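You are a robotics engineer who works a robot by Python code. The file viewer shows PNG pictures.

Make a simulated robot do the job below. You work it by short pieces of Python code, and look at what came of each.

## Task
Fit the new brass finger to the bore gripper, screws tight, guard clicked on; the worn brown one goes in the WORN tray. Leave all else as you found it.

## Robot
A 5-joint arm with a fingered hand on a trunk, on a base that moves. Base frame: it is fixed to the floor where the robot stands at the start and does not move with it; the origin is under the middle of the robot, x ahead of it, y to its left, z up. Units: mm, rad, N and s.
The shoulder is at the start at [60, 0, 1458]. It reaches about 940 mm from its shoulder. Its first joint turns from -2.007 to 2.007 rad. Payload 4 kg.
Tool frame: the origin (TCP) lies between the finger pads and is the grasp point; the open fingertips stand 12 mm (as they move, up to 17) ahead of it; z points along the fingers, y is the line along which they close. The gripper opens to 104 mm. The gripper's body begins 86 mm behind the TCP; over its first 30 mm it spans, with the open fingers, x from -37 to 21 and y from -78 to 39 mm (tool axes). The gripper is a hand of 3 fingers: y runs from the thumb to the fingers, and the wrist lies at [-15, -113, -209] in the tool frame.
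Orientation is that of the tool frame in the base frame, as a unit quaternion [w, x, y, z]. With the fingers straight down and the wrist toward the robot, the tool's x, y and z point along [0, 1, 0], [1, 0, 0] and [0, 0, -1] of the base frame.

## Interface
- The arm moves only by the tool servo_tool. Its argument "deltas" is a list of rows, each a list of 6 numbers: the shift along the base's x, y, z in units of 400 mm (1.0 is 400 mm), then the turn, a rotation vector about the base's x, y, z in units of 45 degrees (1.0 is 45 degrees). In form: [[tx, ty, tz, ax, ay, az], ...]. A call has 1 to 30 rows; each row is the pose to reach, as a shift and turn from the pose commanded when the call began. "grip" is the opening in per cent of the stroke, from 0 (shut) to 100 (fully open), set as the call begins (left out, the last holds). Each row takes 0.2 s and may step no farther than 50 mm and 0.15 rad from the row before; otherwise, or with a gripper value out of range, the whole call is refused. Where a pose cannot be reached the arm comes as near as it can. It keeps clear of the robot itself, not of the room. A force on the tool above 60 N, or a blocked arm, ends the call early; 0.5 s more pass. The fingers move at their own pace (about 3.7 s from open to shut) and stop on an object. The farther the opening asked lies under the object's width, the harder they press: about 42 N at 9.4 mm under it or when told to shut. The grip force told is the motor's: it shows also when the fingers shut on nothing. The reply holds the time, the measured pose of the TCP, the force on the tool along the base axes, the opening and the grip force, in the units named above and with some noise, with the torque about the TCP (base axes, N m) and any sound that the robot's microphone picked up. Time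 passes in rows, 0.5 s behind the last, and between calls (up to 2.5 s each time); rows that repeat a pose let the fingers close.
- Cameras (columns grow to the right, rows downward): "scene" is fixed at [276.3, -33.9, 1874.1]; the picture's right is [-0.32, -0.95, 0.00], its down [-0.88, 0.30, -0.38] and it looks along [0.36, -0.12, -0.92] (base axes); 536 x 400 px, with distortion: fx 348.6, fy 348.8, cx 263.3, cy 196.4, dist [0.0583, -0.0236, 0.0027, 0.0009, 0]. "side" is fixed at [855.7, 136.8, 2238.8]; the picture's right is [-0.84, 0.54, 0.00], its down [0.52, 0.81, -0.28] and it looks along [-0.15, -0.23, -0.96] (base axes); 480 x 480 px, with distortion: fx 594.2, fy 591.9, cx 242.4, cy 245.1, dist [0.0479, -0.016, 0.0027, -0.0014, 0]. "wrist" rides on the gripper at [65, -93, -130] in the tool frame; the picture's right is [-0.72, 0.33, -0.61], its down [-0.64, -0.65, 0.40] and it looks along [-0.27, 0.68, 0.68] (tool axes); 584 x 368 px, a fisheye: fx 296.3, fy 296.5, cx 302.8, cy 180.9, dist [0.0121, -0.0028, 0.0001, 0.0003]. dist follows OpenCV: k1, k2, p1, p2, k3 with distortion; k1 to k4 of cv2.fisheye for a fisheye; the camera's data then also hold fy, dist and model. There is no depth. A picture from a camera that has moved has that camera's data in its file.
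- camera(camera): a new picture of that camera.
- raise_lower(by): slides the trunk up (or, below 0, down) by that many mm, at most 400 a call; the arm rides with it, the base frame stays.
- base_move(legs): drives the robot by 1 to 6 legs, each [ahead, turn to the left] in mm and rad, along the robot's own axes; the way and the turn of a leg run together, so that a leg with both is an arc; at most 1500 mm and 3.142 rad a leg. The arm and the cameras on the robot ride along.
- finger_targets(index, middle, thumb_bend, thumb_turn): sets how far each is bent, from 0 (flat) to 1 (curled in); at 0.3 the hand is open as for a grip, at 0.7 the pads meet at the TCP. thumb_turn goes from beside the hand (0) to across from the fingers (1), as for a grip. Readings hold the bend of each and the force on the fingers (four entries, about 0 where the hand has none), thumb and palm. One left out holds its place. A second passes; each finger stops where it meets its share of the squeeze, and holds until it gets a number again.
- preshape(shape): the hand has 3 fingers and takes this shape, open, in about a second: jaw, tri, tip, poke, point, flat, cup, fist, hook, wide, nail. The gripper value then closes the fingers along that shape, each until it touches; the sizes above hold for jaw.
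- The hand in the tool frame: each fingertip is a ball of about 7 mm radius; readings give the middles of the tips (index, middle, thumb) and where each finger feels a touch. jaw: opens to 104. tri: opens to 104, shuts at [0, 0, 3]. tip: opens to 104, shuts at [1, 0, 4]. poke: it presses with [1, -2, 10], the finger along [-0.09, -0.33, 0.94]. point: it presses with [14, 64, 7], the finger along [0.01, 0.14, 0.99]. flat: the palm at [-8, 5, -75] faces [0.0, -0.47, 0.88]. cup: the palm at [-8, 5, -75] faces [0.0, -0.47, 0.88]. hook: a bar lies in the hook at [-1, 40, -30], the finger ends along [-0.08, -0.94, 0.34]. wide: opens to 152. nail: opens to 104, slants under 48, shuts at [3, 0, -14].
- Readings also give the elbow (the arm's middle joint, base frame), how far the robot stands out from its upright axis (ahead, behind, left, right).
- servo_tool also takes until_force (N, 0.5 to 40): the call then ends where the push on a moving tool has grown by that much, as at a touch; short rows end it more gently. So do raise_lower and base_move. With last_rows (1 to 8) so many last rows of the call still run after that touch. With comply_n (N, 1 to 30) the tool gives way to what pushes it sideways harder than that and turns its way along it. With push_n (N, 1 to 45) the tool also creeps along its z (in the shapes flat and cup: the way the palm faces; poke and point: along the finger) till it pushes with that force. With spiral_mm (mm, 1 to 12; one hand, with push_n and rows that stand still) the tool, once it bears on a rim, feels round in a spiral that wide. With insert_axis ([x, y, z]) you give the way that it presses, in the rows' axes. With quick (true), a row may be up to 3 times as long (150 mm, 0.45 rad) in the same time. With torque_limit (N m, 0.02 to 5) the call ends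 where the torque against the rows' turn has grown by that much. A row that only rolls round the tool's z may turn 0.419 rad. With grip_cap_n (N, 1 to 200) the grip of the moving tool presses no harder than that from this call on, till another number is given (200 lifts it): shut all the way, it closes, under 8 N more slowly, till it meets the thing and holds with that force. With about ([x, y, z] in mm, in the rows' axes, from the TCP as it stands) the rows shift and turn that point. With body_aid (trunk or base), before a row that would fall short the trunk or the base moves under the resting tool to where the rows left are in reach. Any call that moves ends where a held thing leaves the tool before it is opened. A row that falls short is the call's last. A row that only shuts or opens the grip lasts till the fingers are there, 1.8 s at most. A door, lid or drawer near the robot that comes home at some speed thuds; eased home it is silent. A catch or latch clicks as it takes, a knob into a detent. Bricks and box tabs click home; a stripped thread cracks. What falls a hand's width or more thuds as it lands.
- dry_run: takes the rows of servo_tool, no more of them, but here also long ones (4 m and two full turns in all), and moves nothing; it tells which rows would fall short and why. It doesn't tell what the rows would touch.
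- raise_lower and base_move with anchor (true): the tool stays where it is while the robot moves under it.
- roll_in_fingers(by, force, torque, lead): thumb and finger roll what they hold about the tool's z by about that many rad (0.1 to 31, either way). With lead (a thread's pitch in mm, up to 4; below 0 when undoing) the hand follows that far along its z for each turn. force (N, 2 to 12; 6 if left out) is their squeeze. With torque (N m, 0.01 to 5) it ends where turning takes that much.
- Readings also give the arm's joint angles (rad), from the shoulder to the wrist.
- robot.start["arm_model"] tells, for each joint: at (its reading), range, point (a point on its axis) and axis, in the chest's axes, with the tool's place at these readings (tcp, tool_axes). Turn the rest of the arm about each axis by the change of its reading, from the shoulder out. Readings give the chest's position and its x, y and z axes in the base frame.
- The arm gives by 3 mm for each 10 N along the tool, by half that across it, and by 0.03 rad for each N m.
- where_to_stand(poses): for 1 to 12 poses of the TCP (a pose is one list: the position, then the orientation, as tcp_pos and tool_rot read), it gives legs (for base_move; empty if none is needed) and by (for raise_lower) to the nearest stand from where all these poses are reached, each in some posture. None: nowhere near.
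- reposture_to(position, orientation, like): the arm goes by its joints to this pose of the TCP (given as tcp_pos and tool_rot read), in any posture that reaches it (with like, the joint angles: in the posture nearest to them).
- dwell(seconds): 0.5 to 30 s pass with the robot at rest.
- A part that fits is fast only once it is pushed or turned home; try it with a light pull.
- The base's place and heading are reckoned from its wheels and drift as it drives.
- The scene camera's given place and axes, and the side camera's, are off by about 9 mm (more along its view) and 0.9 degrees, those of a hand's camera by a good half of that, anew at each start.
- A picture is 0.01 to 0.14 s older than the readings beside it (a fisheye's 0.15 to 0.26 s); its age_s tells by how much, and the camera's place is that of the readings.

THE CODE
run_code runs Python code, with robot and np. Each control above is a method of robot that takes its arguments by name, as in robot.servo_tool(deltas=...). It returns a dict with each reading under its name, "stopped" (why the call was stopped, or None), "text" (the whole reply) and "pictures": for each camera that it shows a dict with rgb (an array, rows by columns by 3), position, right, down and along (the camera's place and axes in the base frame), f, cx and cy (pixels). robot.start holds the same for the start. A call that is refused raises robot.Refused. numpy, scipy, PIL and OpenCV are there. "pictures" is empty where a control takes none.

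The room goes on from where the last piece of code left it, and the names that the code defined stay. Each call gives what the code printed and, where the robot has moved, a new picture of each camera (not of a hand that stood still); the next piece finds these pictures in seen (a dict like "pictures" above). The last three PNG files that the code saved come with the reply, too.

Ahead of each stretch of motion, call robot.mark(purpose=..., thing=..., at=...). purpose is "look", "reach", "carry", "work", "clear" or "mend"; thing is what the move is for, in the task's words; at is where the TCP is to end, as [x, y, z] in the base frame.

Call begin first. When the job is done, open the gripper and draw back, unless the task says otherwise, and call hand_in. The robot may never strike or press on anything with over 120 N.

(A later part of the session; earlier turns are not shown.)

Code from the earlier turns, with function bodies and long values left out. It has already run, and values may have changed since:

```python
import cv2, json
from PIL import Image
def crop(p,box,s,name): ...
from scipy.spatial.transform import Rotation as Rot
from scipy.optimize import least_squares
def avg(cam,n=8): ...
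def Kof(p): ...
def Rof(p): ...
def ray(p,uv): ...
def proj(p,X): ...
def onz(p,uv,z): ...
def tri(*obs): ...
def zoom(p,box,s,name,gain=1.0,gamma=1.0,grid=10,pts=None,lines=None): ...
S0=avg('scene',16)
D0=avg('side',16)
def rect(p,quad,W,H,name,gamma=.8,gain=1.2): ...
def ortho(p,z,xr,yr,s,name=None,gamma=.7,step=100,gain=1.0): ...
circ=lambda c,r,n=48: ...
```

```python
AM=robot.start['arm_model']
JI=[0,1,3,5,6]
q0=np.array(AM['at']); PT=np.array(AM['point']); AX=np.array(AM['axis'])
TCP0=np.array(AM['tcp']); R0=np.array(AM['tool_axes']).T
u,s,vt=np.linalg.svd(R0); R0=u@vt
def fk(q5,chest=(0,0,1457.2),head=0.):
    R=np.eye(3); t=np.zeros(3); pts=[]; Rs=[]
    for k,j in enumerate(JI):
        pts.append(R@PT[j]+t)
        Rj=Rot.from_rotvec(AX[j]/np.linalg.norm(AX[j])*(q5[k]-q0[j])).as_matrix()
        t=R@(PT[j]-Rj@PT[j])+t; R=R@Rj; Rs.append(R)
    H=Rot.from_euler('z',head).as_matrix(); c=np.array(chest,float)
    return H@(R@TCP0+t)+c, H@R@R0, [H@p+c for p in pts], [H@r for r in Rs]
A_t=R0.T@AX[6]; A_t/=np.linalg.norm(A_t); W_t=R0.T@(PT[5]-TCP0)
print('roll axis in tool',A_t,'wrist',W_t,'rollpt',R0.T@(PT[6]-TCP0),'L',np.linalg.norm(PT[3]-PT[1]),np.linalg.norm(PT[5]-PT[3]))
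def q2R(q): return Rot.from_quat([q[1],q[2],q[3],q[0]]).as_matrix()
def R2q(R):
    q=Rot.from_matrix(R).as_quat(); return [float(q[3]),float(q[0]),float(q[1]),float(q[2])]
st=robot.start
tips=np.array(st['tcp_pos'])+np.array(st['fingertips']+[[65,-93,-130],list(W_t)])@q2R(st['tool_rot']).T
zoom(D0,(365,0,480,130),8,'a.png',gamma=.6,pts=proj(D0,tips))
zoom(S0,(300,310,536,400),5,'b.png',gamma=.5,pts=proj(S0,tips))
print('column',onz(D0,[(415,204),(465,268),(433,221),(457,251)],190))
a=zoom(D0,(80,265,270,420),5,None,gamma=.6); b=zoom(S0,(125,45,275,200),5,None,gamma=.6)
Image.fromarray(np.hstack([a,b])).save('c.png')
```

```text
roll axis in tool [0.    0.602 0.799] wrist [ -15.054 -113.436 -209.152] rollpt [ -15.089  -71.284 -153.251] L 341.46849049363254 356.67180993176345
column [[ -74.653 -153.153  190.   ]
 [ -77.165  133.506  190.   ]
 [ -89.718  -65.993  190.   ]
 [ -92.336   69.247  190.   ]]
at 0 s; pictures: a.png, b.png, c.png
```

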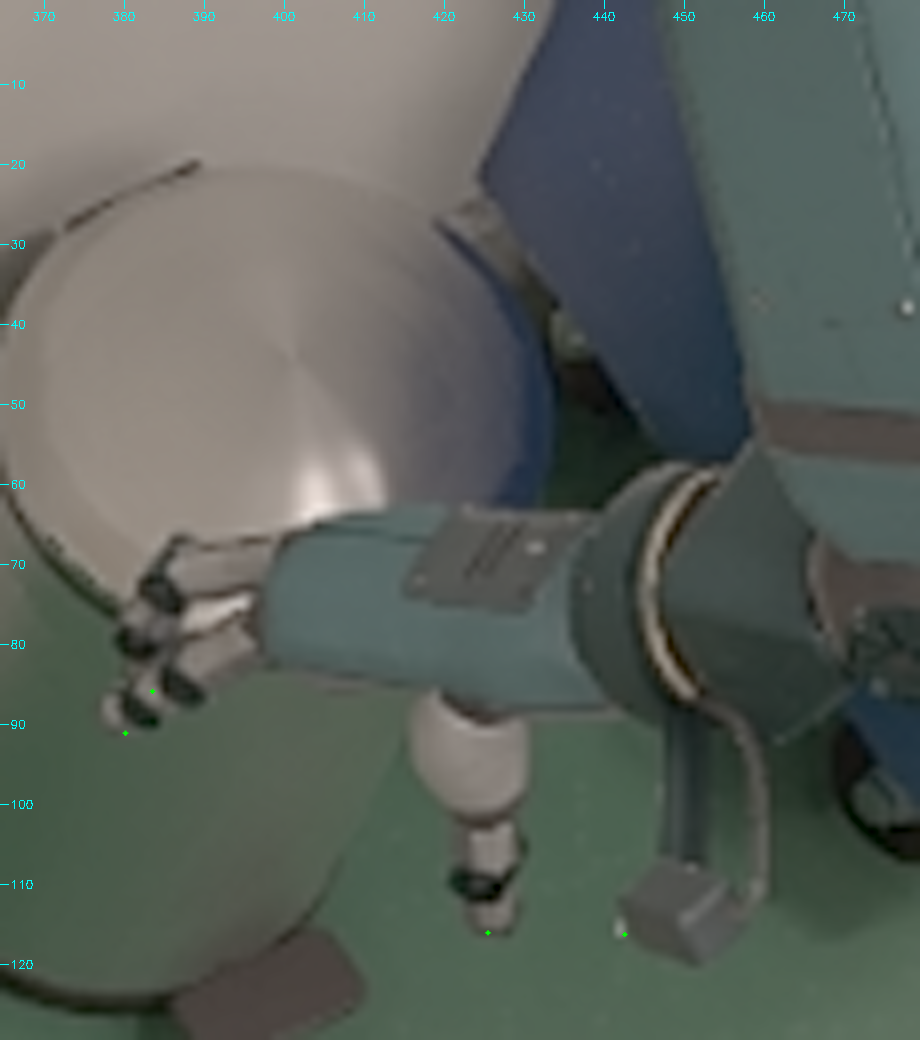

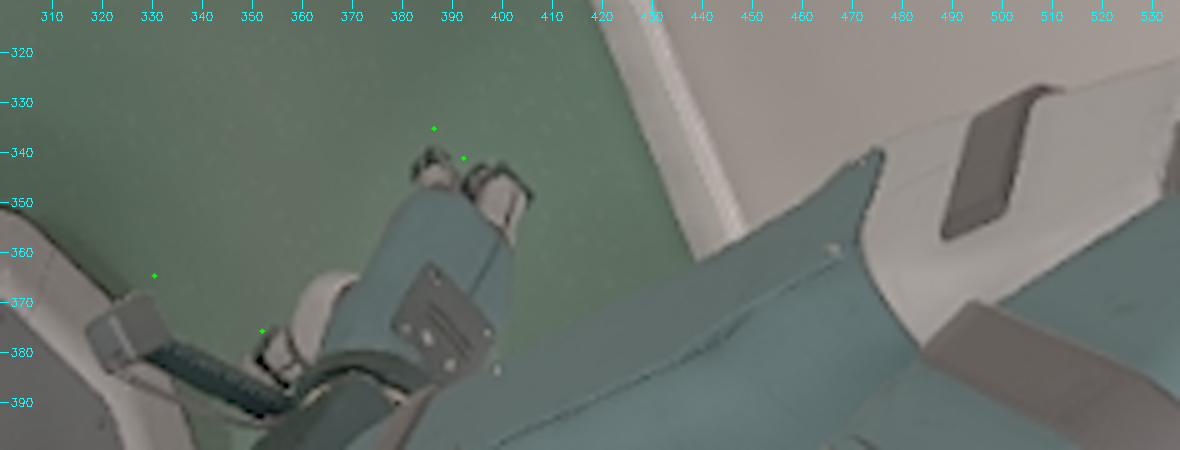

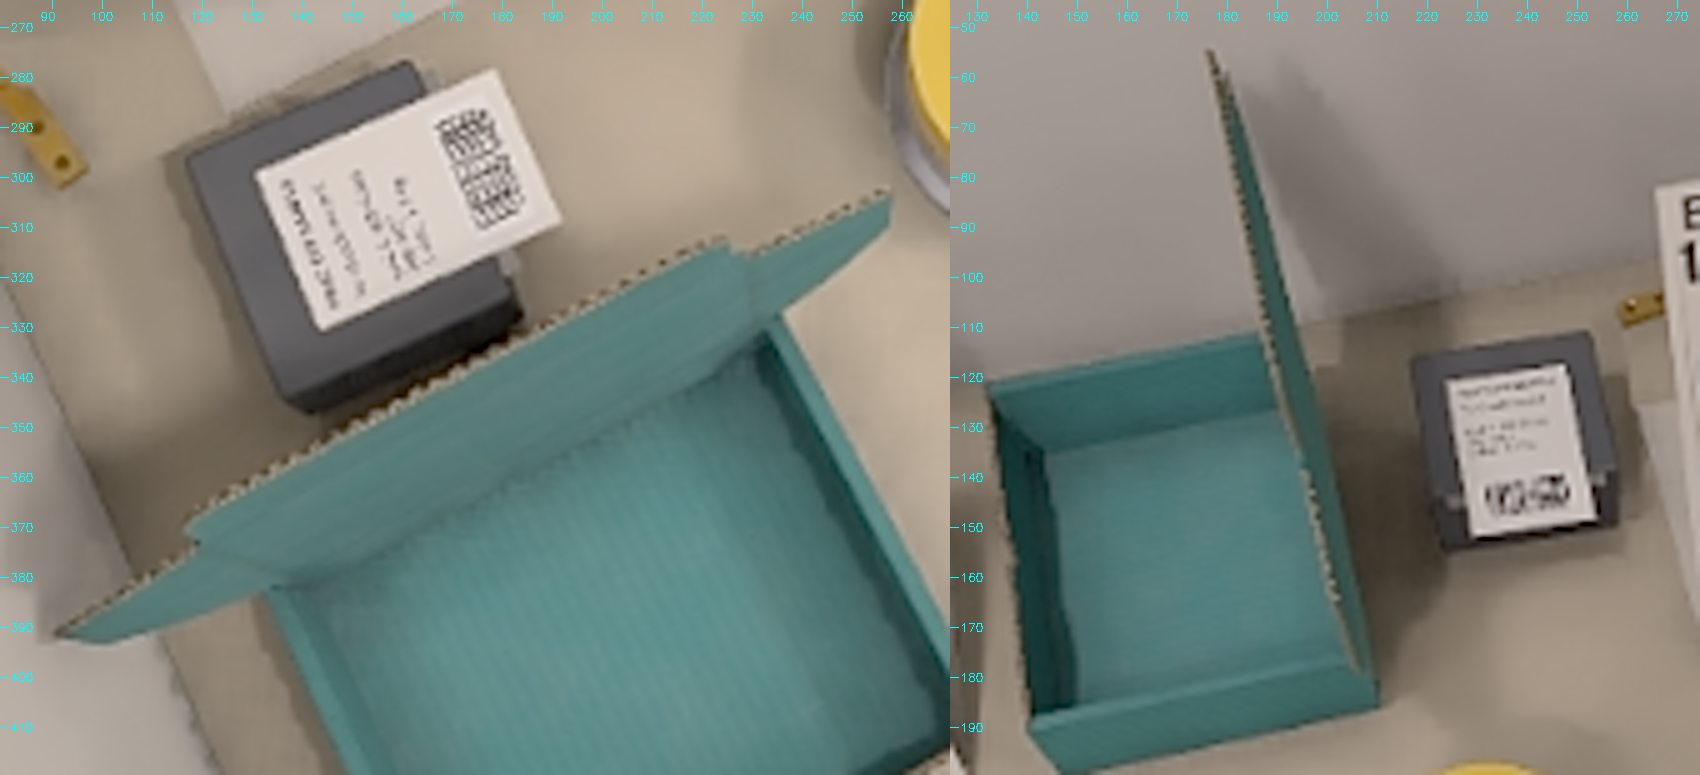

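```python
pairs={'collar':((231,218),(292.3,271.6)),'gtop':((231.7,220),(292,273.6)),'card bl':((276,175),(199,251.5)),'card br':((399.5,149.5),(127,110)),'card tl':((265.6,82),(117,251)),'card tr':((413.5,54.5),(36.5,79)),
'cardbase':((262,125.5),(125.5,288)),'lid far':((176.4,54.5),(90.5,391.5)),'lid near':((206,178),(257,302)),'lidtop far':((179.5,59),(116.5,369)),
'label1':((223.8,120.7),(130.6,299)),'label2':((247.6,117.5),(144,330.5)),'label3':((254,148),(192,309)),'label4':((229,151.8),(178.5,278.3)),
'hole':((260.6,106),(92,297)),'ring':((181,231),(309.5,347)),'keepdry':((323,198.5),(218,187.5)),'blue':((411.3,171),(169.5,89)),'bluetab':((385.3,185.3),(182.5,121)),'box':((209,174),(235,327.5)),'box2':((187,111.5),(132,382))}
pairs['label1'],pairs['label2'],pairs['label3'],pairs['label4']=[((223.8,120.7),(144,330.5)),((247.6,117.5),(130.6,299)),((254,148),(178.5,278.3)),((229,151.8),(192,309))]
def adj(p,v):
    q=dict(p); R=Rot.from_rotvec(v[:3]).as_matrix()
    for k in ['right','down','along']: q[k]=R@p[k]
    q['position']=p['position']+v[3:6]; return q
known=[('side',tips[0],(379.8,88.3)),('side',tips[2],(426,113.5)),('side',tips[3],(442,115.5)),('scene',tips[3],(330,369))]
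def calib(pairs,known,flat=['card bl','card br','cardbase']):
    names=list(pairs); X0=np.array([tri((S0,pairs[n][0]),(D0,pairs[n][1]))[0] for n in names])
    us=np.array([pairs[n][0] for n in names]); ud=np.array([pairs[n][1] for n in names])
    def res(v):
        s=adj(S0,v[:6]); d=adj(D0,v[6:12]); X=v[12:].reshape(-1,3); G=dict(zip(names,X))
        r=[(proj(s,X)-us).ravel()/.5,(proj(d,X)-ud).ravel()/.5,v[:3]/.01,v[3:6]/6,v[6:9]/.01,v[9:12]/6]
        for c,Y,u in known: r.append((proj(s if c=='scene' else d,Y)-u)/1.)
        r.append([(G['card bl'][2]-G['card br'][2])/.5,(G['card tl'][2]-G['card tr'][2])/.5,(G['card bl'][2]-G['cardbase'][2])/3,(G['lid far'][2]-G['lid near'][2])/2,(G['box'][2]-G['box2'][2])/2])
        return np.concatenate(r)
    o=least_squares(res,np.r_[np.zeros(12),X0.ravel()],loss='soft_l1',x_scale=np.r_[[.01]*3,[6]*3,[.01]*3,[6]*3,np.ones(X0.size)*5])
    return o.x[:6],o.x[6:12],dict(zip(names,o.x[12:].reshape(-1,3))),o.cost
vS,vD,G,c=calib(pairs,known); print(vS,vD,c)
for k,v in G.items(): print(k,v.round(0))
S1=adj(S0,vS); D1=adj(D0,vD)
zt=G['card bl'][2]
print('wall',onz(D1,[(60,273),(64,283),(71,300),(78.5,316),(107,380)],zt))
print('finger',onz(D1,[(92,297),(87,290),(91.7,302),(97,298)],zt+8),onz(D1,(77.3,280),zt+55))
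print('bin',onz(D1,[(350,100),(375,125),(392,133),(410,124)],10))
print('leg',onz(S1,[(392,266),(62,347)],0))
```

```text
[-0.006  0.005  0.003  9.486  0.953 -0.171] [ 0.005 -0.001  0.001 -0.989 -0.788 -0.531] 60.049496320283716
collar [602. -55. 968.]
gtop [602. -54. 951.]
card bl [ 741. -238.  842.]
card br [ 700. -664.  842.]
card tl [ 898. -253. 1108.]
card tr [ 856. -677. 1108.]
cardbase [ 936. -254.  843.]
lid far [1070.  -45. 1102.]
lid near [ 714.  -27. 1063.]
lidtop far [1003.  -47. 1153.]
label1 [ 944. -127.  920.]
label2 [ 934. -205.  916.]
label3 [ 819. -189.  916.]
label4 [ 830. -111.  919.]
hole [1012. -276.  847.]
ring [647.  98. 864.]
keepdry [ 615. -353.  846.]
blue [ 591. -616.  918.]
bluetab [ 595. -560.  843.]
box [771. -26. 919.]
box2 [1019.  -43.  918.]
wall [[1049.245 -369.666  842.252]
 [1052.625 -342.755  842.252]
 [1057.871 -297.315  842.252]
 [1060.909 -254.049  842.252]
 [1075.118  -89.109  842.252]]
finger [[1011.995 -274.793  850.252]
 [1013.906 -295.964  850.252]
 [1018.253 -264.617  850.252]
 [1003.268 -266.386  850.252]] [1016.067 -313.906  897.252]
bin [[-200.957 -685.756   10.   ]
 [-221.528 -536.176   10.   ]
 [-259.015 -469.35    10.   ]
 [-345.393 -462.741   10.   ]]
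leg [[ 410.974 -813.388    0.   ]
 [ 574.533  880.066    0.   ]]
at 0 s; pictures: none, as the robot has not moved
```

```python
pairs['lidtop far']=((176.4,54.5),(116.5,369)); pairs['lid far']=((180,59.5),(90.5,391.5)); pairs['lidtop near']=((195,138),(224,312))
vS,vD,G,c=calib(pairs,known); print(vS,vD,c); print({k:v.round(0).tolist() for k,v in G.items()})
S1=adj(S0,vS); D1=adj(D0,vD)
Rn=np.array([[0,1,0],[1,0,0],[0,0,-1.]])
Rz=lambda a:Rot.from_euler('z',a).as_matrix(); Ry=lambda a:Rot.from_euler('y',a).as_matrix()
rad=np.radians; deg=np.degrees
B0=np.arctan2(A_t[1],A_t[2]); L1,L2=341.47,356.67
def Rloc(lean,roll): return Ry(-lean)@Rn@Rot.from_rotvec(A_t*roll).as_matrix()
def ori(p,lean,roll,S):
    Rl=Rloc(lean,roll); l=(Rl@W_t)[1]; d=np.array(p[:2])-S[:2]
    az=np.arctan2(d[1],d[0])+np.arcsin(l/np.linalg.norm(d)); return Rz(az)@Rl,az
def params(p,R,S):
    w=p+R@W_t-S; az=np.arctan2(w[1],w[0]); a=Rz(-az)@R@A_t
    lean=np.arctan2(a[0],-a[2])-B0; roll=Rot.from_matrix(Rloc(lean,0).T@Rz(-az)@R).as_rotvec()@A_t
    return lean,roll,az
def armpts(p,lean,roll,S):
    R,az=ori(p,lean,roll,S); w=np.array(p)+R@W_t; v=Rz(-az)@(w-S); D=np.hypot(v[0],v[2]); e=np.arctan2(v[2],v[0])
    a1=e+np.arccos(np.clip((D*D+L1*L1-L2*L2)/(2*D*L1),-1,1)); a2=e-np.arccos(np.clip((D*D+L2*L2-L1*L1)/(2*D*L2),-1,1))
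    E=S+Rz(az)@np.array([L1*np.cos(a1),0,L1*np.sin(a1)])
    return R,az,w,E,a1,a2,D
_,_,_,_,a10,a20,_=armpts(TCP0,0,0.0056,np.array([60,0.1,0.1]))
def joints(p,lean,roll,S,head):
    R,az,w,E,a1,a2,D=armpts(p,lean,roll,S)
    return np.array([head-az,q0[1]-(a1-a10),q0[3]+(a1-a2)-(a10-a20),q0[5]+(a2-a20)-lean,roll]),D
def level_y(p,yaz,S,ytilt=0):
    def f(v):
        R,_=ori(p,v[0],v[1],S); return R[:,1]-np.array([np.cos(yaz)*np.cos(ytilt),np.sin(yaz)*np.cos(ytilt),np.sin(ytilt)])
    return least_squares(f,[0,0]).x
def rows_from(p0,R0_,poses): return [list((np.array(p)-p0)/400)+list(Rot.from_matrix(R@R0_.T).as_rotvec()/(np.pi/4)) for p,R in poses]
SA=np.array([470,185,1457.]); hA=rad(-5.5); Snow=np.array([59.5,-1.2,1457.])
for n,p,lr in [('guard',(602,-55,960),(0,0)),('guard up',(602,-55,1060),(0,0)),('screw',(549,-49,935),(0,0)),('post',(588,-54,955),level_y((588,-54,955),rad(-96),SA)),('tray',(655,245,905),level_y((588,-54,955),rad(-96),SA)),('tray0',(655,245,905),(0,0)),('ring',(647,98,880),(0,0)),('gpark',(560,-225,900),(0,0))]:
    q,D=joints(p,*lr,SA,hA); R,az=ori(p,*lr,SA)
    pl=Snow+Rz(-hA)@(np.array(p)-SA); r=robot.dry_run(deltas=rows_from(np.array(st['tcp_pos']),q2R(st['tool_rot']),[(pl,Rz(-hA)@R)]))
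    print(n,deg(lr),q,'tilt',deg(np.arccos(-R[2,2])).round(1),np.abs(fk(q,SA-Rz(hA)@[60,0,0],hA)[0]-p).max().round(1),r['text'])
```

```text
[-0.005  0.01   0.001 12.974  0.221  0.931] [ 0.003 -0.002  0.    -1.61   0.543 -0.631] 55.132385993727894
{'collar': [602.0, -55.0, 966.0], 'gtop': [602.0, -55.0, 949.0], 'card bl': [741.0, -240.0, 837.0], 'card br': [699.0, -668.0, 837.0], 'card tl': [898.0, -254.0, 1105.0], 'card tr': [855.0, -679.0, 1105.0], 'cardbase': [936.0, -256.0, 838.0], 'lid far': [1077.0, -51.0, 1066.0], 'lid near': [714.0, -28.0, 1059.0], 'lidtop far': [1001.0, -44.0, 1171.0], 'label1': [944.0, -128.0, 916.0], 'label2': [935.0, -207.0, 912.0], 'label3': [819.0, -190.0, 913.0], 'label4': [830.0, -112.0, 915.0], 'hole': [1013.0, -278.0, 841.0], 'ring': [647.0, 97.0, 861.0], 'keepdry': [614.0, -355.0, 842.0], 'blue': [590.0, -619.0, 914.0], 'bluetab': [594.0, -563.0, 838.0], 'box': [772.0, -27.0, 915.0], 'box2': [1020.0, -44.0, 915.0], 'lidtop near': [785.0, -37.0, 1108.0]}
guard [0. 0.] [ 1.027  1.404  2.375 -1.283  0.   ] tilt 0.0 0.1 every row is in reach
fingertips at the last pose, as now bent (base frame): [[250.0, -274.0, 956.0], [235.0, -284.0, 955.0], [184.0, -177.0, 957.0]]
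guard up [0. 0.] [ 1.027  1.059  2.635 -1.198  0.   ] tilt 0.0 0.1 would fall short: row 1 (row 1: joint 3 at its end (1 is at the shoulder); short by 41.0 mm and 0.122 rad; the last pose is in reach with the trunk moved by -800.0 mm; with body_aid the robot looks for a place from which the rows are in reach)
fingertips at the last pose, as now bent (base frame): [[250.0, -274.0, 1056.0], [235.0, -284.0, 1055.0], [184.0, -177.0, 1057.0]]
screw [0. 0.] [ 1.21   1.528  2.34  -1.372  0.   ] tilt 0.0 0.1 every row is in reach
fingertips at the last pose, as now bent (base frame): [[187.0, -279.0, 931.0], [172.0, -286.0, 930.0], [140.0, -172.0, 932.0]]
post [ 4.799 32.555] [ 1.135  1.545  2.353 -1.486  0.568] tilt 21.0 0.1 every row is in reach
fingertips at the last pose, as now bent (base frame): [[207.0, -286.0, 954.0], [191.0, -287.0, 947.0], [202.0, -169.0, 953.0]]
tray [ 4.799 32.555] [-0.246  1.836  2.254 -1.678  0.568] tilt 21.0 0.1 would fall short: row 1 (row 1: joint 3 at its end (1 is at the shoulder); short by 339.0 mm and 1.03 rad; another posture of the arm reaches the last pose; with body_aid the robot looks for a place from which the rows are in reach)
fingertips at the last pose, as now bent (base frame): [[297.0, 71.0, 904.0], [295.0, 56.0, 897.0], [181.0, 88.0, 903.0]]
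tray0 [0. 0.] [-0.332  1.722  2.3   -1.525  0.   ] tilt 0.0 0.1 would fall short: row 1 (row 1: joint 3 at its end (1 is at the shoulder); short by 339.0 mm and 1.501 rad; another posture of the arm reaches the last pose; with body_aid the robot looks for a place from which the rows are in reach)
fingertips at the last pose, as now bent (base frame): [[291.0, 100.0, 901.0], [298.0, 85.0, 900.0], [183.0, 57.0, 902.0]]
ring [0. 0.] [ 0.437  1.775  2.216 -1.495  0.   ] tilt 0.0 0.1 would fall short: row 1 (row 1: the arm can't take that pose from this posture; short by 206.0 mm and 0.663 rad; another posture of the arm reaches the last pose; with body_aid the robot looks for a place from which the rows are in reach)
fingertips at the last pose, as now bent (base frame): [[300.0, -90.0, 876.0], [293.0, -106.0, 875.0], [191.0, -46.0, 877.0]]
gpark [0. 0.] [ 1.295  1.44   1.905 -0.85   0.   ] tilt 0.0 0.1 every row is in reach
fingertips at the last pose, as now bent (base frame): [[210.0, -455.0, 896.0], [194.0, -461.0, 895.0], [173.0, -344.0, 897.0]]
at 0 s; pictures: scene, wrist, side
```

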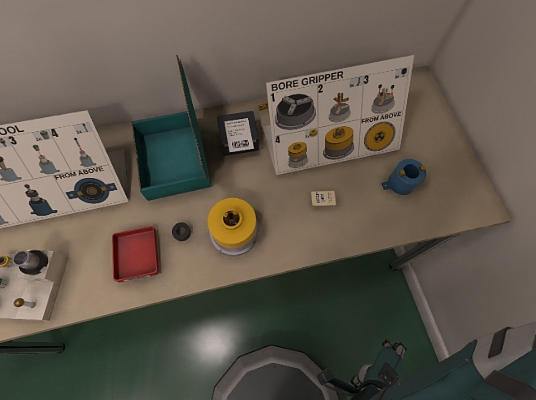

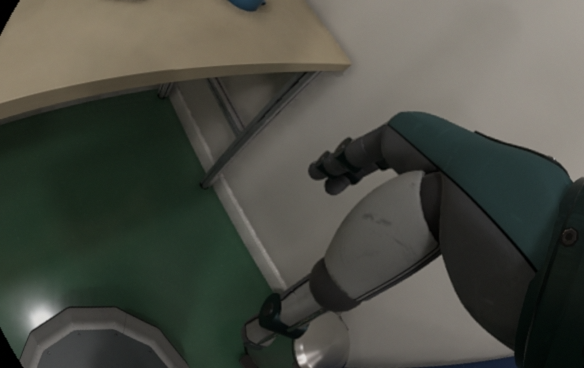

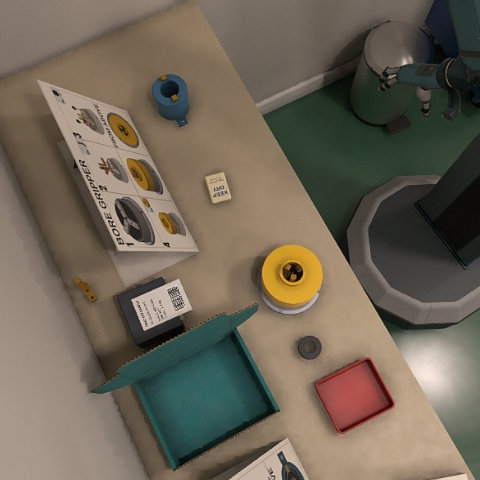

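```python
ZT=839.
hT=rad(-5.6); RT=Rz(hT)
def boxd(P,c,R,h):
    d=np.abs((P-c)@R)-h; return np.linalg.norm(np.maximum(d,0),axis=1)+np.minimum(d.max(1),0)
def mkobs(G,off=np.zeros(3)):
    O={}
    e1=G['card br']-G['card bl']; e2=G['card tl']-G['card bl']; n=np.cross(e1,e2); U=lambda v:v/np.linalg.norm(v)
    O['card']=(G['card bl']+e1/2+e2/2,np.c_[U(e1),U(np.cross(n,e1)),U(n)],np.array([np.linalg.norm(e1)/2,np.linalg.norm(e2)/2,2]))
    O['wall']=(np.array([1057,-314,1200.])+RT@[100,0,0],RT,np.array([100,2000,1200.]))
    O['printer']=(np.array([908,-166,877.]),Rz(rad(-7)),np.array([62,60,38.]))
    O['label']=(np.array([882,-159,914.]),Rz(rad(-7)),np.array([60,41,2.]))
    O['lid']=(np.array([893,-38,1040.]),Rz(rad(-3.7)),np.array([110,5,132.]))
    O['ears']=(np.array([895,-39,1020.]),Rz(rad(-3.7)),np.array([183,5,60.]))
    O['box']=(np.array([902,62,877.]),Rz(rad(-3.7)),np.array([128,98,39.]))
    O['gripper']=(np.array([602,-55,905.]),np.eye(3),np.array([68,68,45.]))
    O['collar']=(np.array([602,-55,955.]),np.eye(3),np.array([28,28,17.]))
    O['table']=(np.array([765,0,ZT-20]),RT,np.array([312,900,20.]))
    return {k:(v[0]+off,v[1],v[2]) for k,v in O.items()}
OB=mkobs(G)
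def chain(pts,n=4):
    pts=np.array(pts,float); return np.vstack([np.linspace(pts[i],pts[i+1],n,endpoint=False) for i in range(len(pts)-1)]+[pts[-1:]])
HAND={'wrist':chain([[*W_t,50],[*(W_t+35*A_t),45],[*(W_t+80*A_t),37]]),'palm':chain([[-10,-50,-128,28],[-3,15,-88,24]]),
 'index':chain([[10,25,-80,9],[9,39,-42,9],[7,30,-15,8],[5,19,4,7]]),'middle':chain([[-16,25,-80,9],[-14,39,-42,9],[-12,30,-15,8],[-11,19,4,7]]),
 'thumb':chain([[8,-40,-90,16],[4,-45,-50,12],[0,-32,-15,8],[0,-19,3,7]]),'cam':np.vstack([[[69,-103,-140,19]],chain([[60,-103,-148,9],[10,-80,-152,9]])])}
def clear(p,lean,roll,S,OB=OB,skip=()):
    R,az,w,E,a1,a2,D=armpts(p,lean,roll,S)
    parts={k:(np.array(p)+v[:,:3]@R.T,v[:,3]) for k,v in HAND.items()}
    f=chain([[*w,50],[*E,68]],12); parts['forearm']=(f[:,:3],f[:,3])
    return {(k,o):float((boxd(P,*b)-r).min()) for k,(P,r) in parts.items() for o,b in OB.items() if o not in skip},R,az,D
def worst(c,n=5): return [(k,round(v)) for k,v in sorted(c.items(),key=lambda x:x[1])[:n]]
pN=np.array([1016,-315,885.])
for Sy in (-150,-75,0,50,100,150,200):
    best=[]
    S=np.array([457+Sy*.098+35,Sy,1430])
    for lean in np.arange(-20,31,2.5):
        for roll in np.arange(-80,81,4):
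            R,az=ori(pN,rad(lean),rad(roll),S)
            if abs(R[2,1])>np.sin(rad(11)): continue
            c,R,az,D=clear(pN,rad(lean),rad(roll),S,skip=('table','gripper','collar','box'))
            if D>685: continue
            m=min(v+(8 if k[0] in('index','middle') else 0) for k,v in c.items())
            best.append((round(m,1),lean,roll,round(deg(az)),round(deg(np.arctan2(R[1,1],R[0,1]))),round(deg(np.arcsin(R[2,1]))),round(D),worst(c,4)))
    best.sort(key=lambda x:-x[0]); print(S,[b for b in best if b[2]<0][:1],'\n    ',[b for b in best if b[2]>0][:1])
```

```text
[ 477.3 -150.  1430. ] [(-8.7, np.float64(-7.5), np.int64(-32), -16, 9, -11, 578, [(('middle', 'wall'), -14), (('wrist', 'card'), -9), (('forearm', 'card'), -9), (('palm', 'wall'), -8)])] 
     [(-8.8, np.float64(-10.0), np.int64(8), -19, -26, -10, 582, [(('index', 'wall'), -14), (('palm', 'wall'), -9), (('wrist', 'card'), -8), (('forearm', 'card'), -8)])]
[ 484.65  -75.   1430.  ] [(-11.0, np.float64(-7.5), np.int64(-12), -25, -15, -8, 594, [(('index', 'wall'), -14), (('palm', 'wall'), -11), (('middle', 'wall'), -11), (('forearm', 'card'), -10)])] 
     [(-8.5, np.float64(-10.0), np.int64(4), -26, -29, -10, 599, [(('index', 'wall'), -13), (('palm', 'wall'), -9), (('forearm', 'card'), -7), (('wrist', 'card'), -6)])]
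[ 492.    0. 1430.] [(-3.2, np.float64(17.5), np.int64(-72), -28, 22, -9, 582, [(('wrist', 'card'), -3), (('forearm', 'card'), -3), (('cam', 'printer'), -1), (('cam', 'label'), 1)])] 
     [(-7.9, np.float64(-10.0), np.int64(4), -33, -36, -10, 623, [(('index', 'wall'), -12), (('forearm', 'card'), -8), (('palm', 'wall'), -6), (('wrist', 'card'), -4)])]
[ 496.9   50.  1430. ] [(5.8, np.float64(15.0), np.int64(-72), -33, 18, -10, 600, [(('middle', 'wall'), 0), (('wrist', 'card'), 6), (('forearm', 'card'), 6), (('cam', 'label'), 6)])] 
     [(-8.6, np.float64(-10.0), np.int64(4), -37, -40, -10, 643, [(('index', 'wall'), -10), (('forearm', 'card'), -9), (('palm', 'wall'), -5), (('wrist', 'card'), -3)])]
[ 501.8  100.  1430. ] [(6.5, np.float64(20.0), np.int64(-40), -38, -6, 11, 619, [(('index', 'wall'), -1), (('middle', 'wall'), 1), (('wrist', 'card'), 7), (('forearm', 'card'), 7)])] 
     [(-3.5, np.float64(30.0), np.int64(72), -42, -92, 0, 635, [(('wrist', 'card'), -4), (('wrist', 'printer'), -3), (('forearm', 'card'), 1), (('wrist', 'label'), 4)])]
[ 506.7  150.  1430. ] [(4.8, np.float64(20.0), np.int64(-44), -41, -7, 9, 641, [(('index', 'wall'), -3), (('middle', 'wall'), -1), (('cam', 'label'), 6), (('cam', 'printer'), 7)])] 
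     [(4.0, np.float64(30.0), np.int64(56), -46, -88, 10, 652, [(('wrist', 'printer'), 4), (('wrist', 'card'), 5), (('forearm', 'card'), 10), (('wrist', 'label'), 11)])]
[ 511.6  200.  1430. ] [(3.2, np.float64(20.0), np.int64(-40), -45, -13, 11, 667, [(('index', 'wall'), -5), (('middle', 'wall'), 0), (('forearm', 'lid'), 6), (('cam', 'label'), 9)])] 
     [(4.2, np.float64(22.5), np.int64(52), -49, -88, 7, 668, [(('forearm', 'lid'), 4), (('wrist', 'card'), 4), (('forearm', 'card'), 9), (('wrist', 'printer'), 23)])]
at 0 s; pictures: none, as the robot has not moved
```

```python
last=robot.start; LOG=[]
def upd(r,show=True):
    global last
    last=r; LOG.append({k:v for k,v in r.items() if k!='pictures'})
    if show:
        keys=['time_s','tcp_pos','wrist_force','torque','width','grip_force','shape','bend','finger forces','fingertips','joint angles']
        skip=keys+['tool_rot','elbow','trunk travel left (down, up)','robot x, y, heading','stands out','chest position','chest axes']
        print(' | '.join(f'{k}: {np.array(r[k]).tolist()}' for k in keys if k in r))
        ex=[l for l in r['text'].split('\n') if not any(l.startswith(k+':') for k in skip)]
        if ex or r['stopped']: print('   >>',r['stopped'],ex)
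    return r
def state(n=6):
    rs=[robot.camera(camera='wrist') for i in range(n)]
    if 'tcp_pos' not in rs[0]: rs=[last]
    p=np.mean([r['tcp_pos'] for r in rs],0); R=Rot.from_matrix([q2R(r['tool_rot']) for r in rs]).mean().as_matrix()
    S=np.mean([np.array(r['chest position'])+60*np.array(r['chest axes'][0]) for r in rs],0)
    return p,R,S
def ease(n): 
    t=np.arange(1,n+1)/n; return .5*t+.5*(3*t*t-2*t**3)
p,R,S=state(); print(p,S,params(p,R,S))
SW=np.array([425,-320,1457.]); Cg=np.array([602,-55.])
dl=Rz(-hT)[:2,:2]@(Cg-SW[:2]); a1,r1=np.arctan2(dl[1],dl[0]),np.linalg.norm(dl)
a0,r0=np.arctan2(*(p-S)[1::-1]),np.linalg.norm((p-S)[:2])
poses=[]
for t in ease(20):
    a=a0+(a1-a0)*t; r=r0+(r1-r0)*t; pp=np.array([S[0]+r*np.cos(a),S[1]+r*np.sin(a),p[2]+(1040-p[2])*t]); poses.append((pp,ori(pp,0,0,S)[0]))
rows=rows_from(p,R,poses); d=robot.dry_run(deltas=rows); print(d['text'])
def drive(legs):
    x=np.zeros(2);h=0
    for L,a in legs:
        x=x+L*np.sinc(a/2/np.pi)*np.array([np.cos(h+a/2),np.sin(h+a/2)]);h+=a
    return x,h
goal=SW[:2]-60*RT[:2,0]
mk=lambda v:[[40,rad(-70)],[v[0],0],[120,rad(70)+hT],[v[1],0]]
v=least_squares(lambda v:drive(mk(v))[0]-goal,[100,100]).x; legs=[[float(a),float(b)] for a,b in mk(v)]; print(legs)
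if 'every row' in d['text']:
    robot.mark(purpose='reach',thing='guard',at=[602,-55,1040])
    upd(robot.servo_tool(deltas=rows,grip=85))
    pA,RA,SA_=state(); SAimg=avg('scene',6); DAimg=avg('side',6); tipsA=pA+np.array(last['fingertips']+[[65,-93,-130]])@RA.T; print(last['stands out'])
    upd(robot.base_move(legs=legs[:3])); print(last['robot x, y, heading'],last['chest position'])
```

```text
[ 174.9 -249.3 1020.1] [  59.5   -1.2 1457.2] (np.float64(0.0007536861654435789), np.float64(0.006884970985547351), np.float64(-1.191122386010384))
would fall short: row 4, 5, 6, 7, 8, 9, 10, 11, 12, 13, 14, 15, 16, 17, 18, 19, 20 (row 4: the arm would meet the robot's body; short by 17.0 mm and 0.052 rad; the last pose is in reach with the trunk moved by -800.0 mm; with body_aid the robot looks for a place from which the rows are in reach)
fingertips at the last pose, as now bent (base frame): [[235.0, 332.0, 1036.0], [250.0, 324.0, 1035.0], [180.0, 229.0, 1037.0]]
[[40.0, -1.2217304763960306], [219.47609683747473, 0.0], [120.0, 1.1239920382843482], [170.36263839984284, 0.0]]
at 0 s; pictures: scene, wrist, side
```

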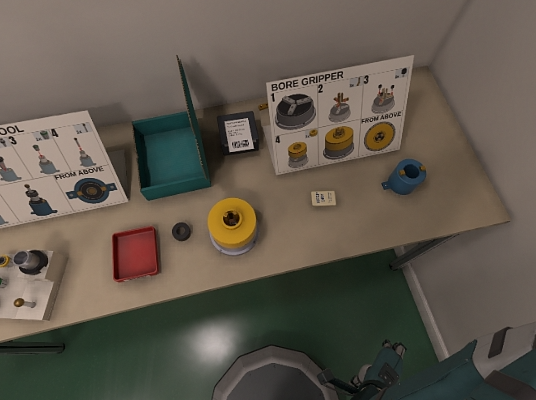

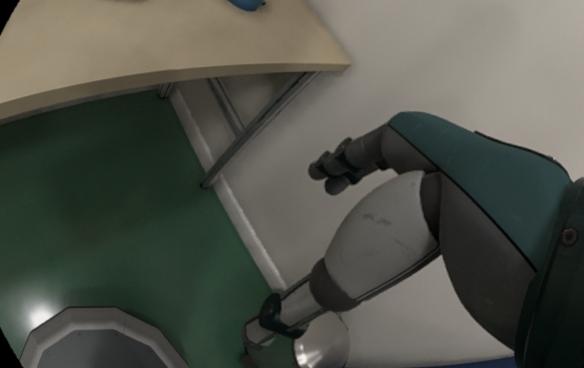

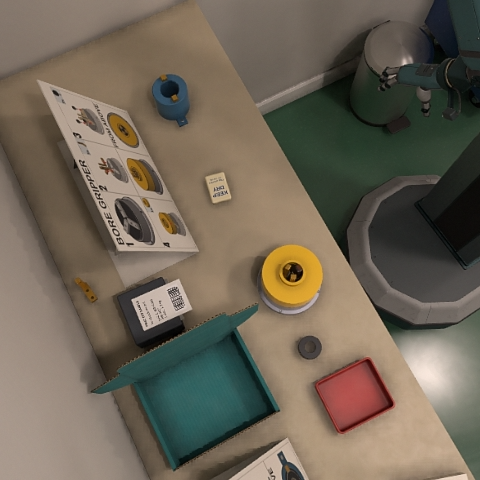

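```python
import time
def cyl(a,r,z,S): return np.array([S[0]+r*np.cos(a),S[1]+r*np.sin(a),z])
def probe(az,z,lean=0,roll=0,rs=np.arange(440,180,-20)):
    ps=[(cyl(a0,450,1020,S),0,0)]+[(cyl(a0+(az-a0)*t,450,1020+(z-1020)*t,S),lean*t,roll*t) for t in np.linspace(0,1,13)[1:]]+[(cyl(az,r,z,S),lean,roll) for r in rs]
    d=robot.dry_run(deltas=rows_from(p,R,[(q,ori(q,l,ro,S)[0]) for q,l,ro in ps])); t=d['text'].split('\n')[0]
    if 'every' in t: return 'ok'
    k=int(t.split('(row ')[1].split(':')[0]); return (k,rs[k-14] if k>=14 else None,t.split('(row ')[1][:60])
t0=time.time()
for az in (-40,0,30,60,80):
    for z in (900,960,1050): print(az,z,probe(rad(az),z),round(time.time()-t0))
```

```text
-40 900 ok 0
-40 960 ok 0
-40 1050 (22, np.int64(280), '22: joint 3 at its end (1 is at the shoulder); short by 20.0') 1
0 900 ok 1
0 960 ok 1
0 1050 (22, np.int64(280), '22: joint 3 at its end (1 is at the shoulder); short by 18.0') 2
30 900 ok 2
30 960 ok 2
30 1050 (22, np.int64(280), '22: joint 3 at its end (1 is at the shoulder); short by 19.0') 3
60 900 ok 3
60 960 (20, np.int64(320), "20: the arm would meet the robot's body; short by 6.0 mm and") 4
60 1050 (18, np.int64(360), "18: the arm would meet the robot's body; short by 15.0 mm an") 5
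80 900 ok 5
80 960 (21, np.int64(300), "21: the arm would meet the robot's body; short by 15.0 mm an") 6
80 1050 (18, np.int64(360), "18: the arm would meet the robot's body; short by 5.0 mm and") 6
at 0 s; pictures: scene, wrist, side
```

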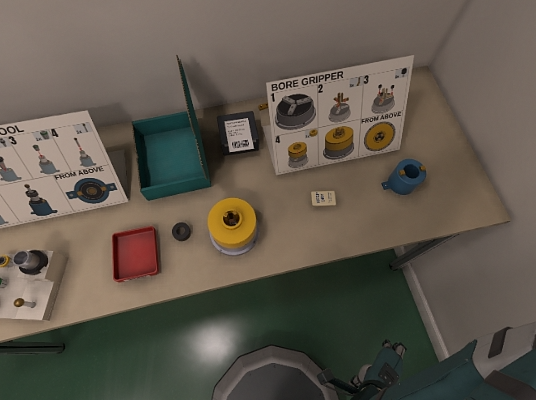

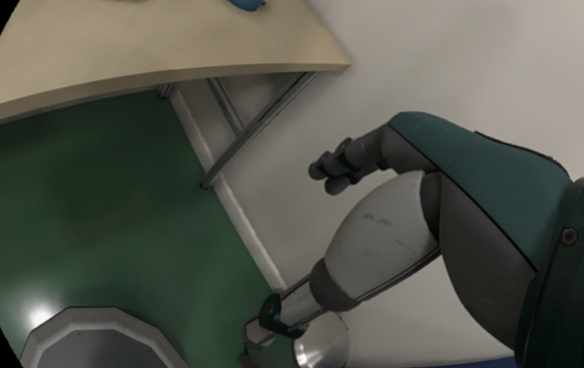

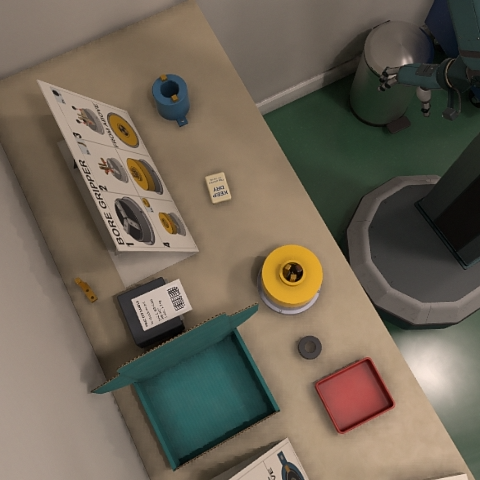

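```python
for az in (-60,-50,35,40,45,50,55):
    for z in (930,990,1050): print(az,z,probe(rad(az),z,rs=np.arange(400,250,-10)))
for az in (35,45,55):
    for z in (960,1030): print('vertical roll axis',az,z,probe(rad(az),z,-B0,rad(150),rs=np.arange(380,200,-15)))
```

```text
-60 930 ok
-60 990 ok
-60 1050 (25, np.int64(290), '25: joint 3 at its end (1 is at the shoulder); short by 6.0 ')
-50 930 ok
-50 990 ok
-50 1050 (25, np.int64(290), '25: joint 3 at its end (1 is at the shoulder); short by 6.0 ')
35 930 ok
35 990 ok
35 1050 (25, np.int64(290), '25: joint 3 at its end (1 is at the shoulder); short by 8.0 ')
40 930 ok
40 990 ok
40 1050 (25, np.int64(290), '25: joint 3 at its end (1 is at the shoulder); short by 8.0 ')
45 930 ok
45 990 ok
45 1050 (24, np.int64(300), "24: the arm would meet the robot's body; short by 6.0 mm and")
50 930 ok
50 990 (27, np.int64(270), "27: the arm would meet the robot's body; short by 9.0 mm and")
50 1050 (22, np.int64(320), "22: the arm would meet the robot's body; short by 4.0 mm and")
55 930 ok
55 990 (24, np.int64(300), "24: the arm would meet the robot's body; short by 11.0 mm an")
55 1050 (20, np.int64(340), "20: the arm would meet the robot's body; short by 7.0 mm and")
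vertical roll axis 35 960 ok
vertical roll axis 35 1030 (25, np.int64(215), '25: joint 3 at its end (1 is at the shoulder); short by 14.0')
vertical roll axis 45 960 ok
vertical roll axis 45 1030 (24, np.int64(230), "24: the arm would meet the robot's body; short by 8.0 mm and")
vertical roll axis 55 960 (24, np.int64(230), "24: the arm would meet the robot's body; short by 13.0 mm an")
vertical roll axis 55 1030 (21, np.int64(275), "21: the arm would meet the robot's body; short by 8.0 mm and")
at 0 s; pictures: scene, wrist, side
```

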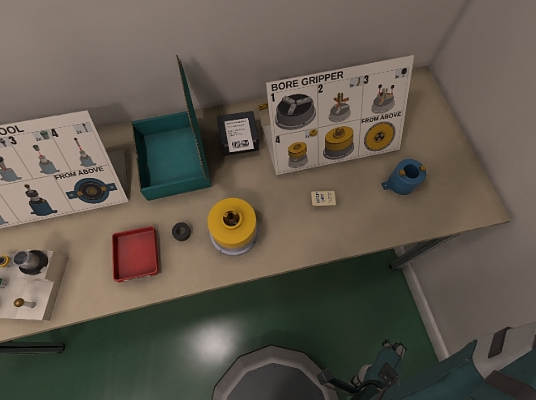

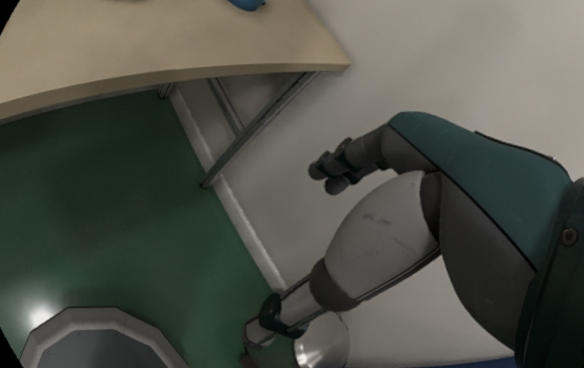

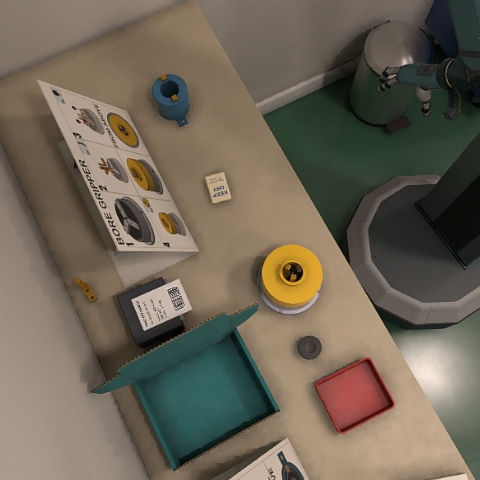

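```python
SW=np.array([425,-325,1457.]); hW=rad(18)
dl=Rz(-hW)[:2,:2]@(Cg-SW[:2]); a1=np.arctan2(dl[1],dl[0]); r1=298
poses=[]
for t in ease(18):
    pp=cyl(a0+(a1-a0)*t,r0+(r1-r0)*min(1,t*4),p[2]+(1030-p[2])*t,S); poses.append((pp,ori(pp,0,0,S)[0]))
rows=rows_from(p,R,poses); d=robot.dry_run(deltas=rows); print(d['text'])
goal=SW[:2]-60*Rz(hW)[:2,0]
mk=lambda v:[[40,rad(-68)],[v[0],0],[v[1],rad(68)+hW]]
v=least_squares(lambda v:drive(mk(v))[0]-goal,[100,100]).x; legs=[[float(a),float(b)] for a,b in mk(v)]; print(legs)
if 'every row' in d['text'] and min(v)>0:
    robot.mark(purpose='reach',thing='guard',at=[589,-76,1030])
    upd(robot.servo_tool(deltas=rows,grip=80))
    pA,RA,SA_=state(); SAimg=avg('scene',6); DAimg=avg('side',6); WAimg=avg('wrist',6); tipsA=pA+np.array(last['fingertips']+[[65,-93,-130]])@RA.T; print(last['stands out'])
    upd(robot.base_move(legs=legs)); print(last['robot x, y, heading'],last['chest position'])
    zoom(WAimg,(0,0,584,368),2,'a.png',gamma=.7,grid=50)
```

```text
every row is in reach
fingertips at the last pose, as now bent (base frame): [[336.0, 224.0, 1026.0], [347.0, 211.0, 1025.0], [245.0, 150.0, 1027.0]]
[[40.0, -1.1868238913561442], [219.8841411653434, 0.0], [308.7896290827824, 1.5009831567151235]]
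time_s: 4.1 | tcp_pos: [293.3, 185.9, 1028.7] | wrist_force: [0.4, 0.1, -0.6] | torque: [0.01, -0.04, 0.01] | width: 84.3 | grip_force: 0.0 | shape: jaw | bend: [0.38, 0.38, 0.37, 0.99] | finger forces: [0.0, 0.1, 0.1, 0.1, 0.0, 0.0] | fingertips: [[5.6, 49.1, 3.7], [-10.3, 48.0, 3.7], [-0.4, -49.6, 3.5]] | joint angles: [-0.623, 1.143, 0.0, 2.512, 0.0, -1.162, -0.005]
   >> None ["joints allow a turn about the tool's z of: [0.0, 0.0]"]
[406.0, 286.0, 326.0, 326.0]
time_s: 12.3 | tcp_pos: [581.9, -66.8, 1027.8] | wrist_force: [0.2, 0.5, -0.1] | torque: [-0.03, 0.01, -0.04] | width: 84.3 | grip_force: 0.1 | shape: jaw | bend: [0.38, 0.38, 0.37, 0.99] | finger forces: [0.0, 0.0, 0.0, 0.0, 0.0, 0.0] | fingertips: [[5.6, 49.1, 3.7], [-10.3, 48.0, 3.7], [-0.4, -49.6, 3.5]] | joint angles: [-0.627, 1.138, 0.0, 2.51, 0.0, -1.15, -0.002]
   >> None ['cut short: leg 3']
[372.5, -337.8, 0.343] [368.3, -341.2, 1458.9]
at 12 s; pictures: scene, wrist, side, a.png
```

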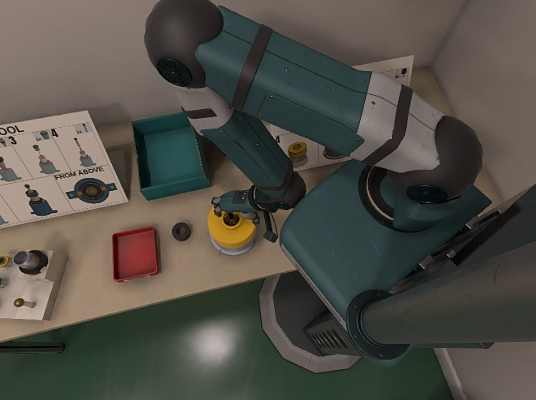

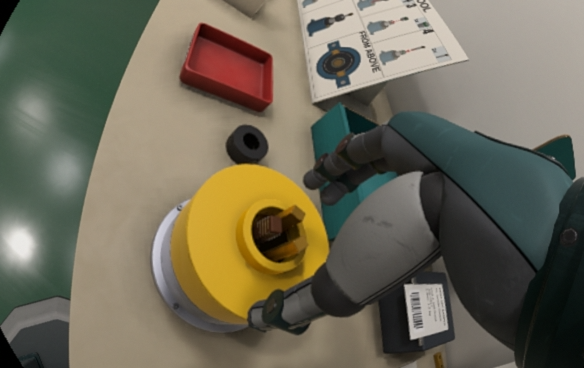

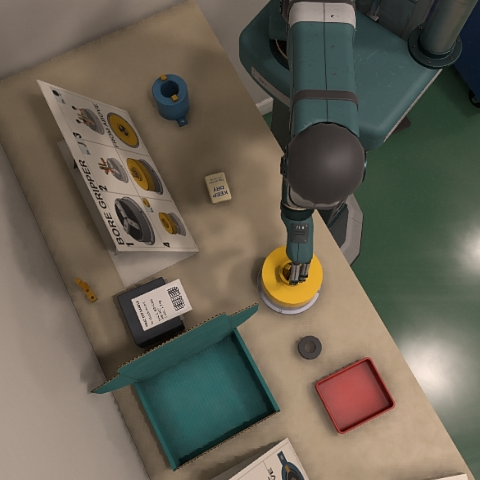

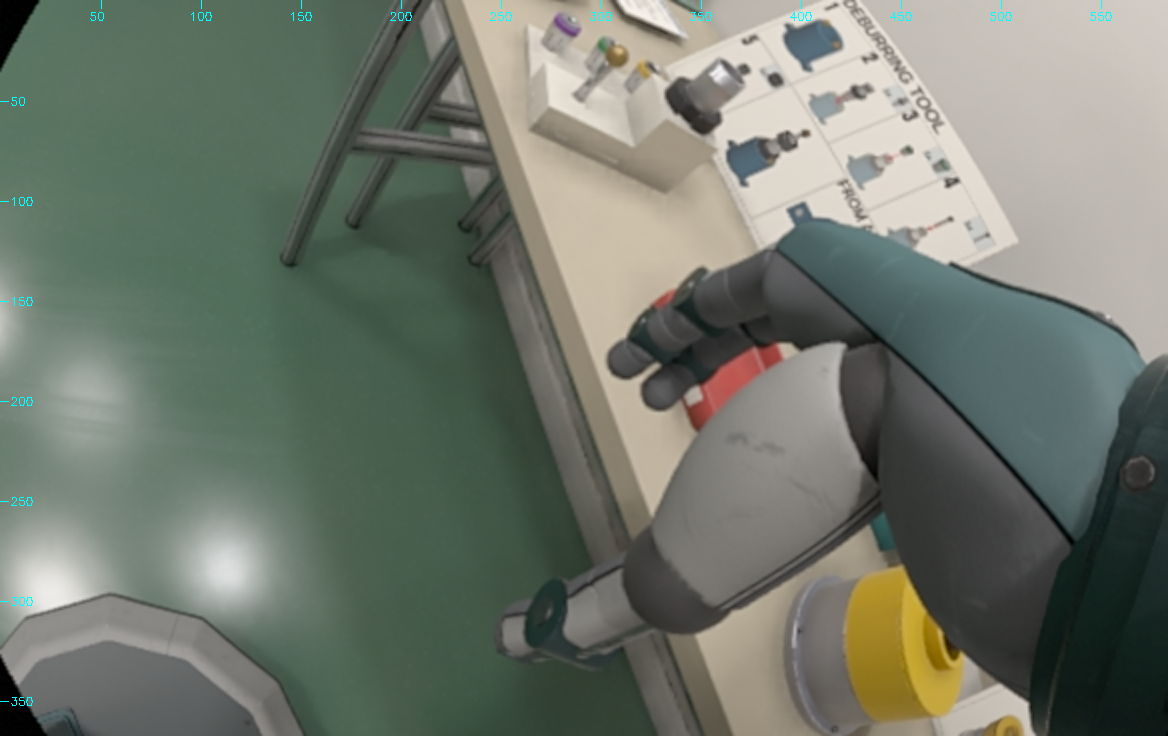

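```python
print(last['text']); r=robot.camera(camera='wrist'); print(r['text'], r.keys())
def snap(n=8):
    w=avg('wrist',n); pp,RR,SS=state(8); w['p']=pp; w['R']=RR; w['tips']=np.array(last['fingertips']); return w
W1=snap(); S2=avg('scene',8); D2=avg('side',8)
print(W1['p'],W1['R'].T@(W1['position']-W1['p']),Rof(W1)@W1['R'])
tp=W1['p']+W1['tips']@W1['R'].T
zoom(W1,(140,130,380,345),5,'a.png',gamma=.7,pts=proj(W1,tp))
zoom(W1,(235,190,315,280),11,'b.png',gamma=.6,grid=5)
tp2=np.vstack([tp,W1['position'],W1['p']+W1['R']@W_t])
a=zoom(S2,(200,160,320,270),7,None,gamma=.6,pts=proj(S1,tp2)); b=zoom(D2,(245,205,345,315),7,None,gamma=.6,pts=proj(D1,tp2)); Image.fromarray(np.hstack([a,b])).save('c.png')
```

```text
time_s: 12.3
tcp_pos: [581.9, -66.8, 1027.8]
tool_rot: [0.0, 0.297, 0.955, -0.001]
wrist_force: [0.2, 0.5, -0.1]
torque: [-0.03, 0.01, -0.04]
width: 84.3
grip_force: 0.1
shape: jaw
bend: [0.38, 0.38, 0.37, 0.99]
finger forces: [0.0, 0.0, 0.0, 0.0, 0.0, 0.0]
fingertips: [[5.6, 49.1, 3.7], [-10.3, 48.0, 3.7], [-0.4, -49.6, 3.5]]
joint angles: [-0.627, 1.138, 0.0, 2.51, 0.0, -1.15, -0.002]
elbow: [610.8, -55.0, 1562.6]
trunk travel left (down, up): [-971.0, 19.0]
robot x, y, heading: [372.5, -337.8, 0.343]
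stands out: [405.0, 286.0, 326.0, 326.0]
chest position: [368.3, -341.2, 1458.9]
chest axes: [[0.9424, 0.3343, -0.0001], [-0.3343, 0.9424, -0.0002], [0.0, 0.0002, 1.0]]
cut short: leg 3
taken dict_keys(['stopped', 'text', 'taken', 'pictures'])
[ 581.9  -66.8 1027.8] [  64.171  -94.023 -128.759] [[-0.718  0.328 -0.614]
 [-0.642 -0.653  0.402]
 [-0.269  0.683  0.679]]
at 12 s; pictures: a.png, b.png, c.png
```

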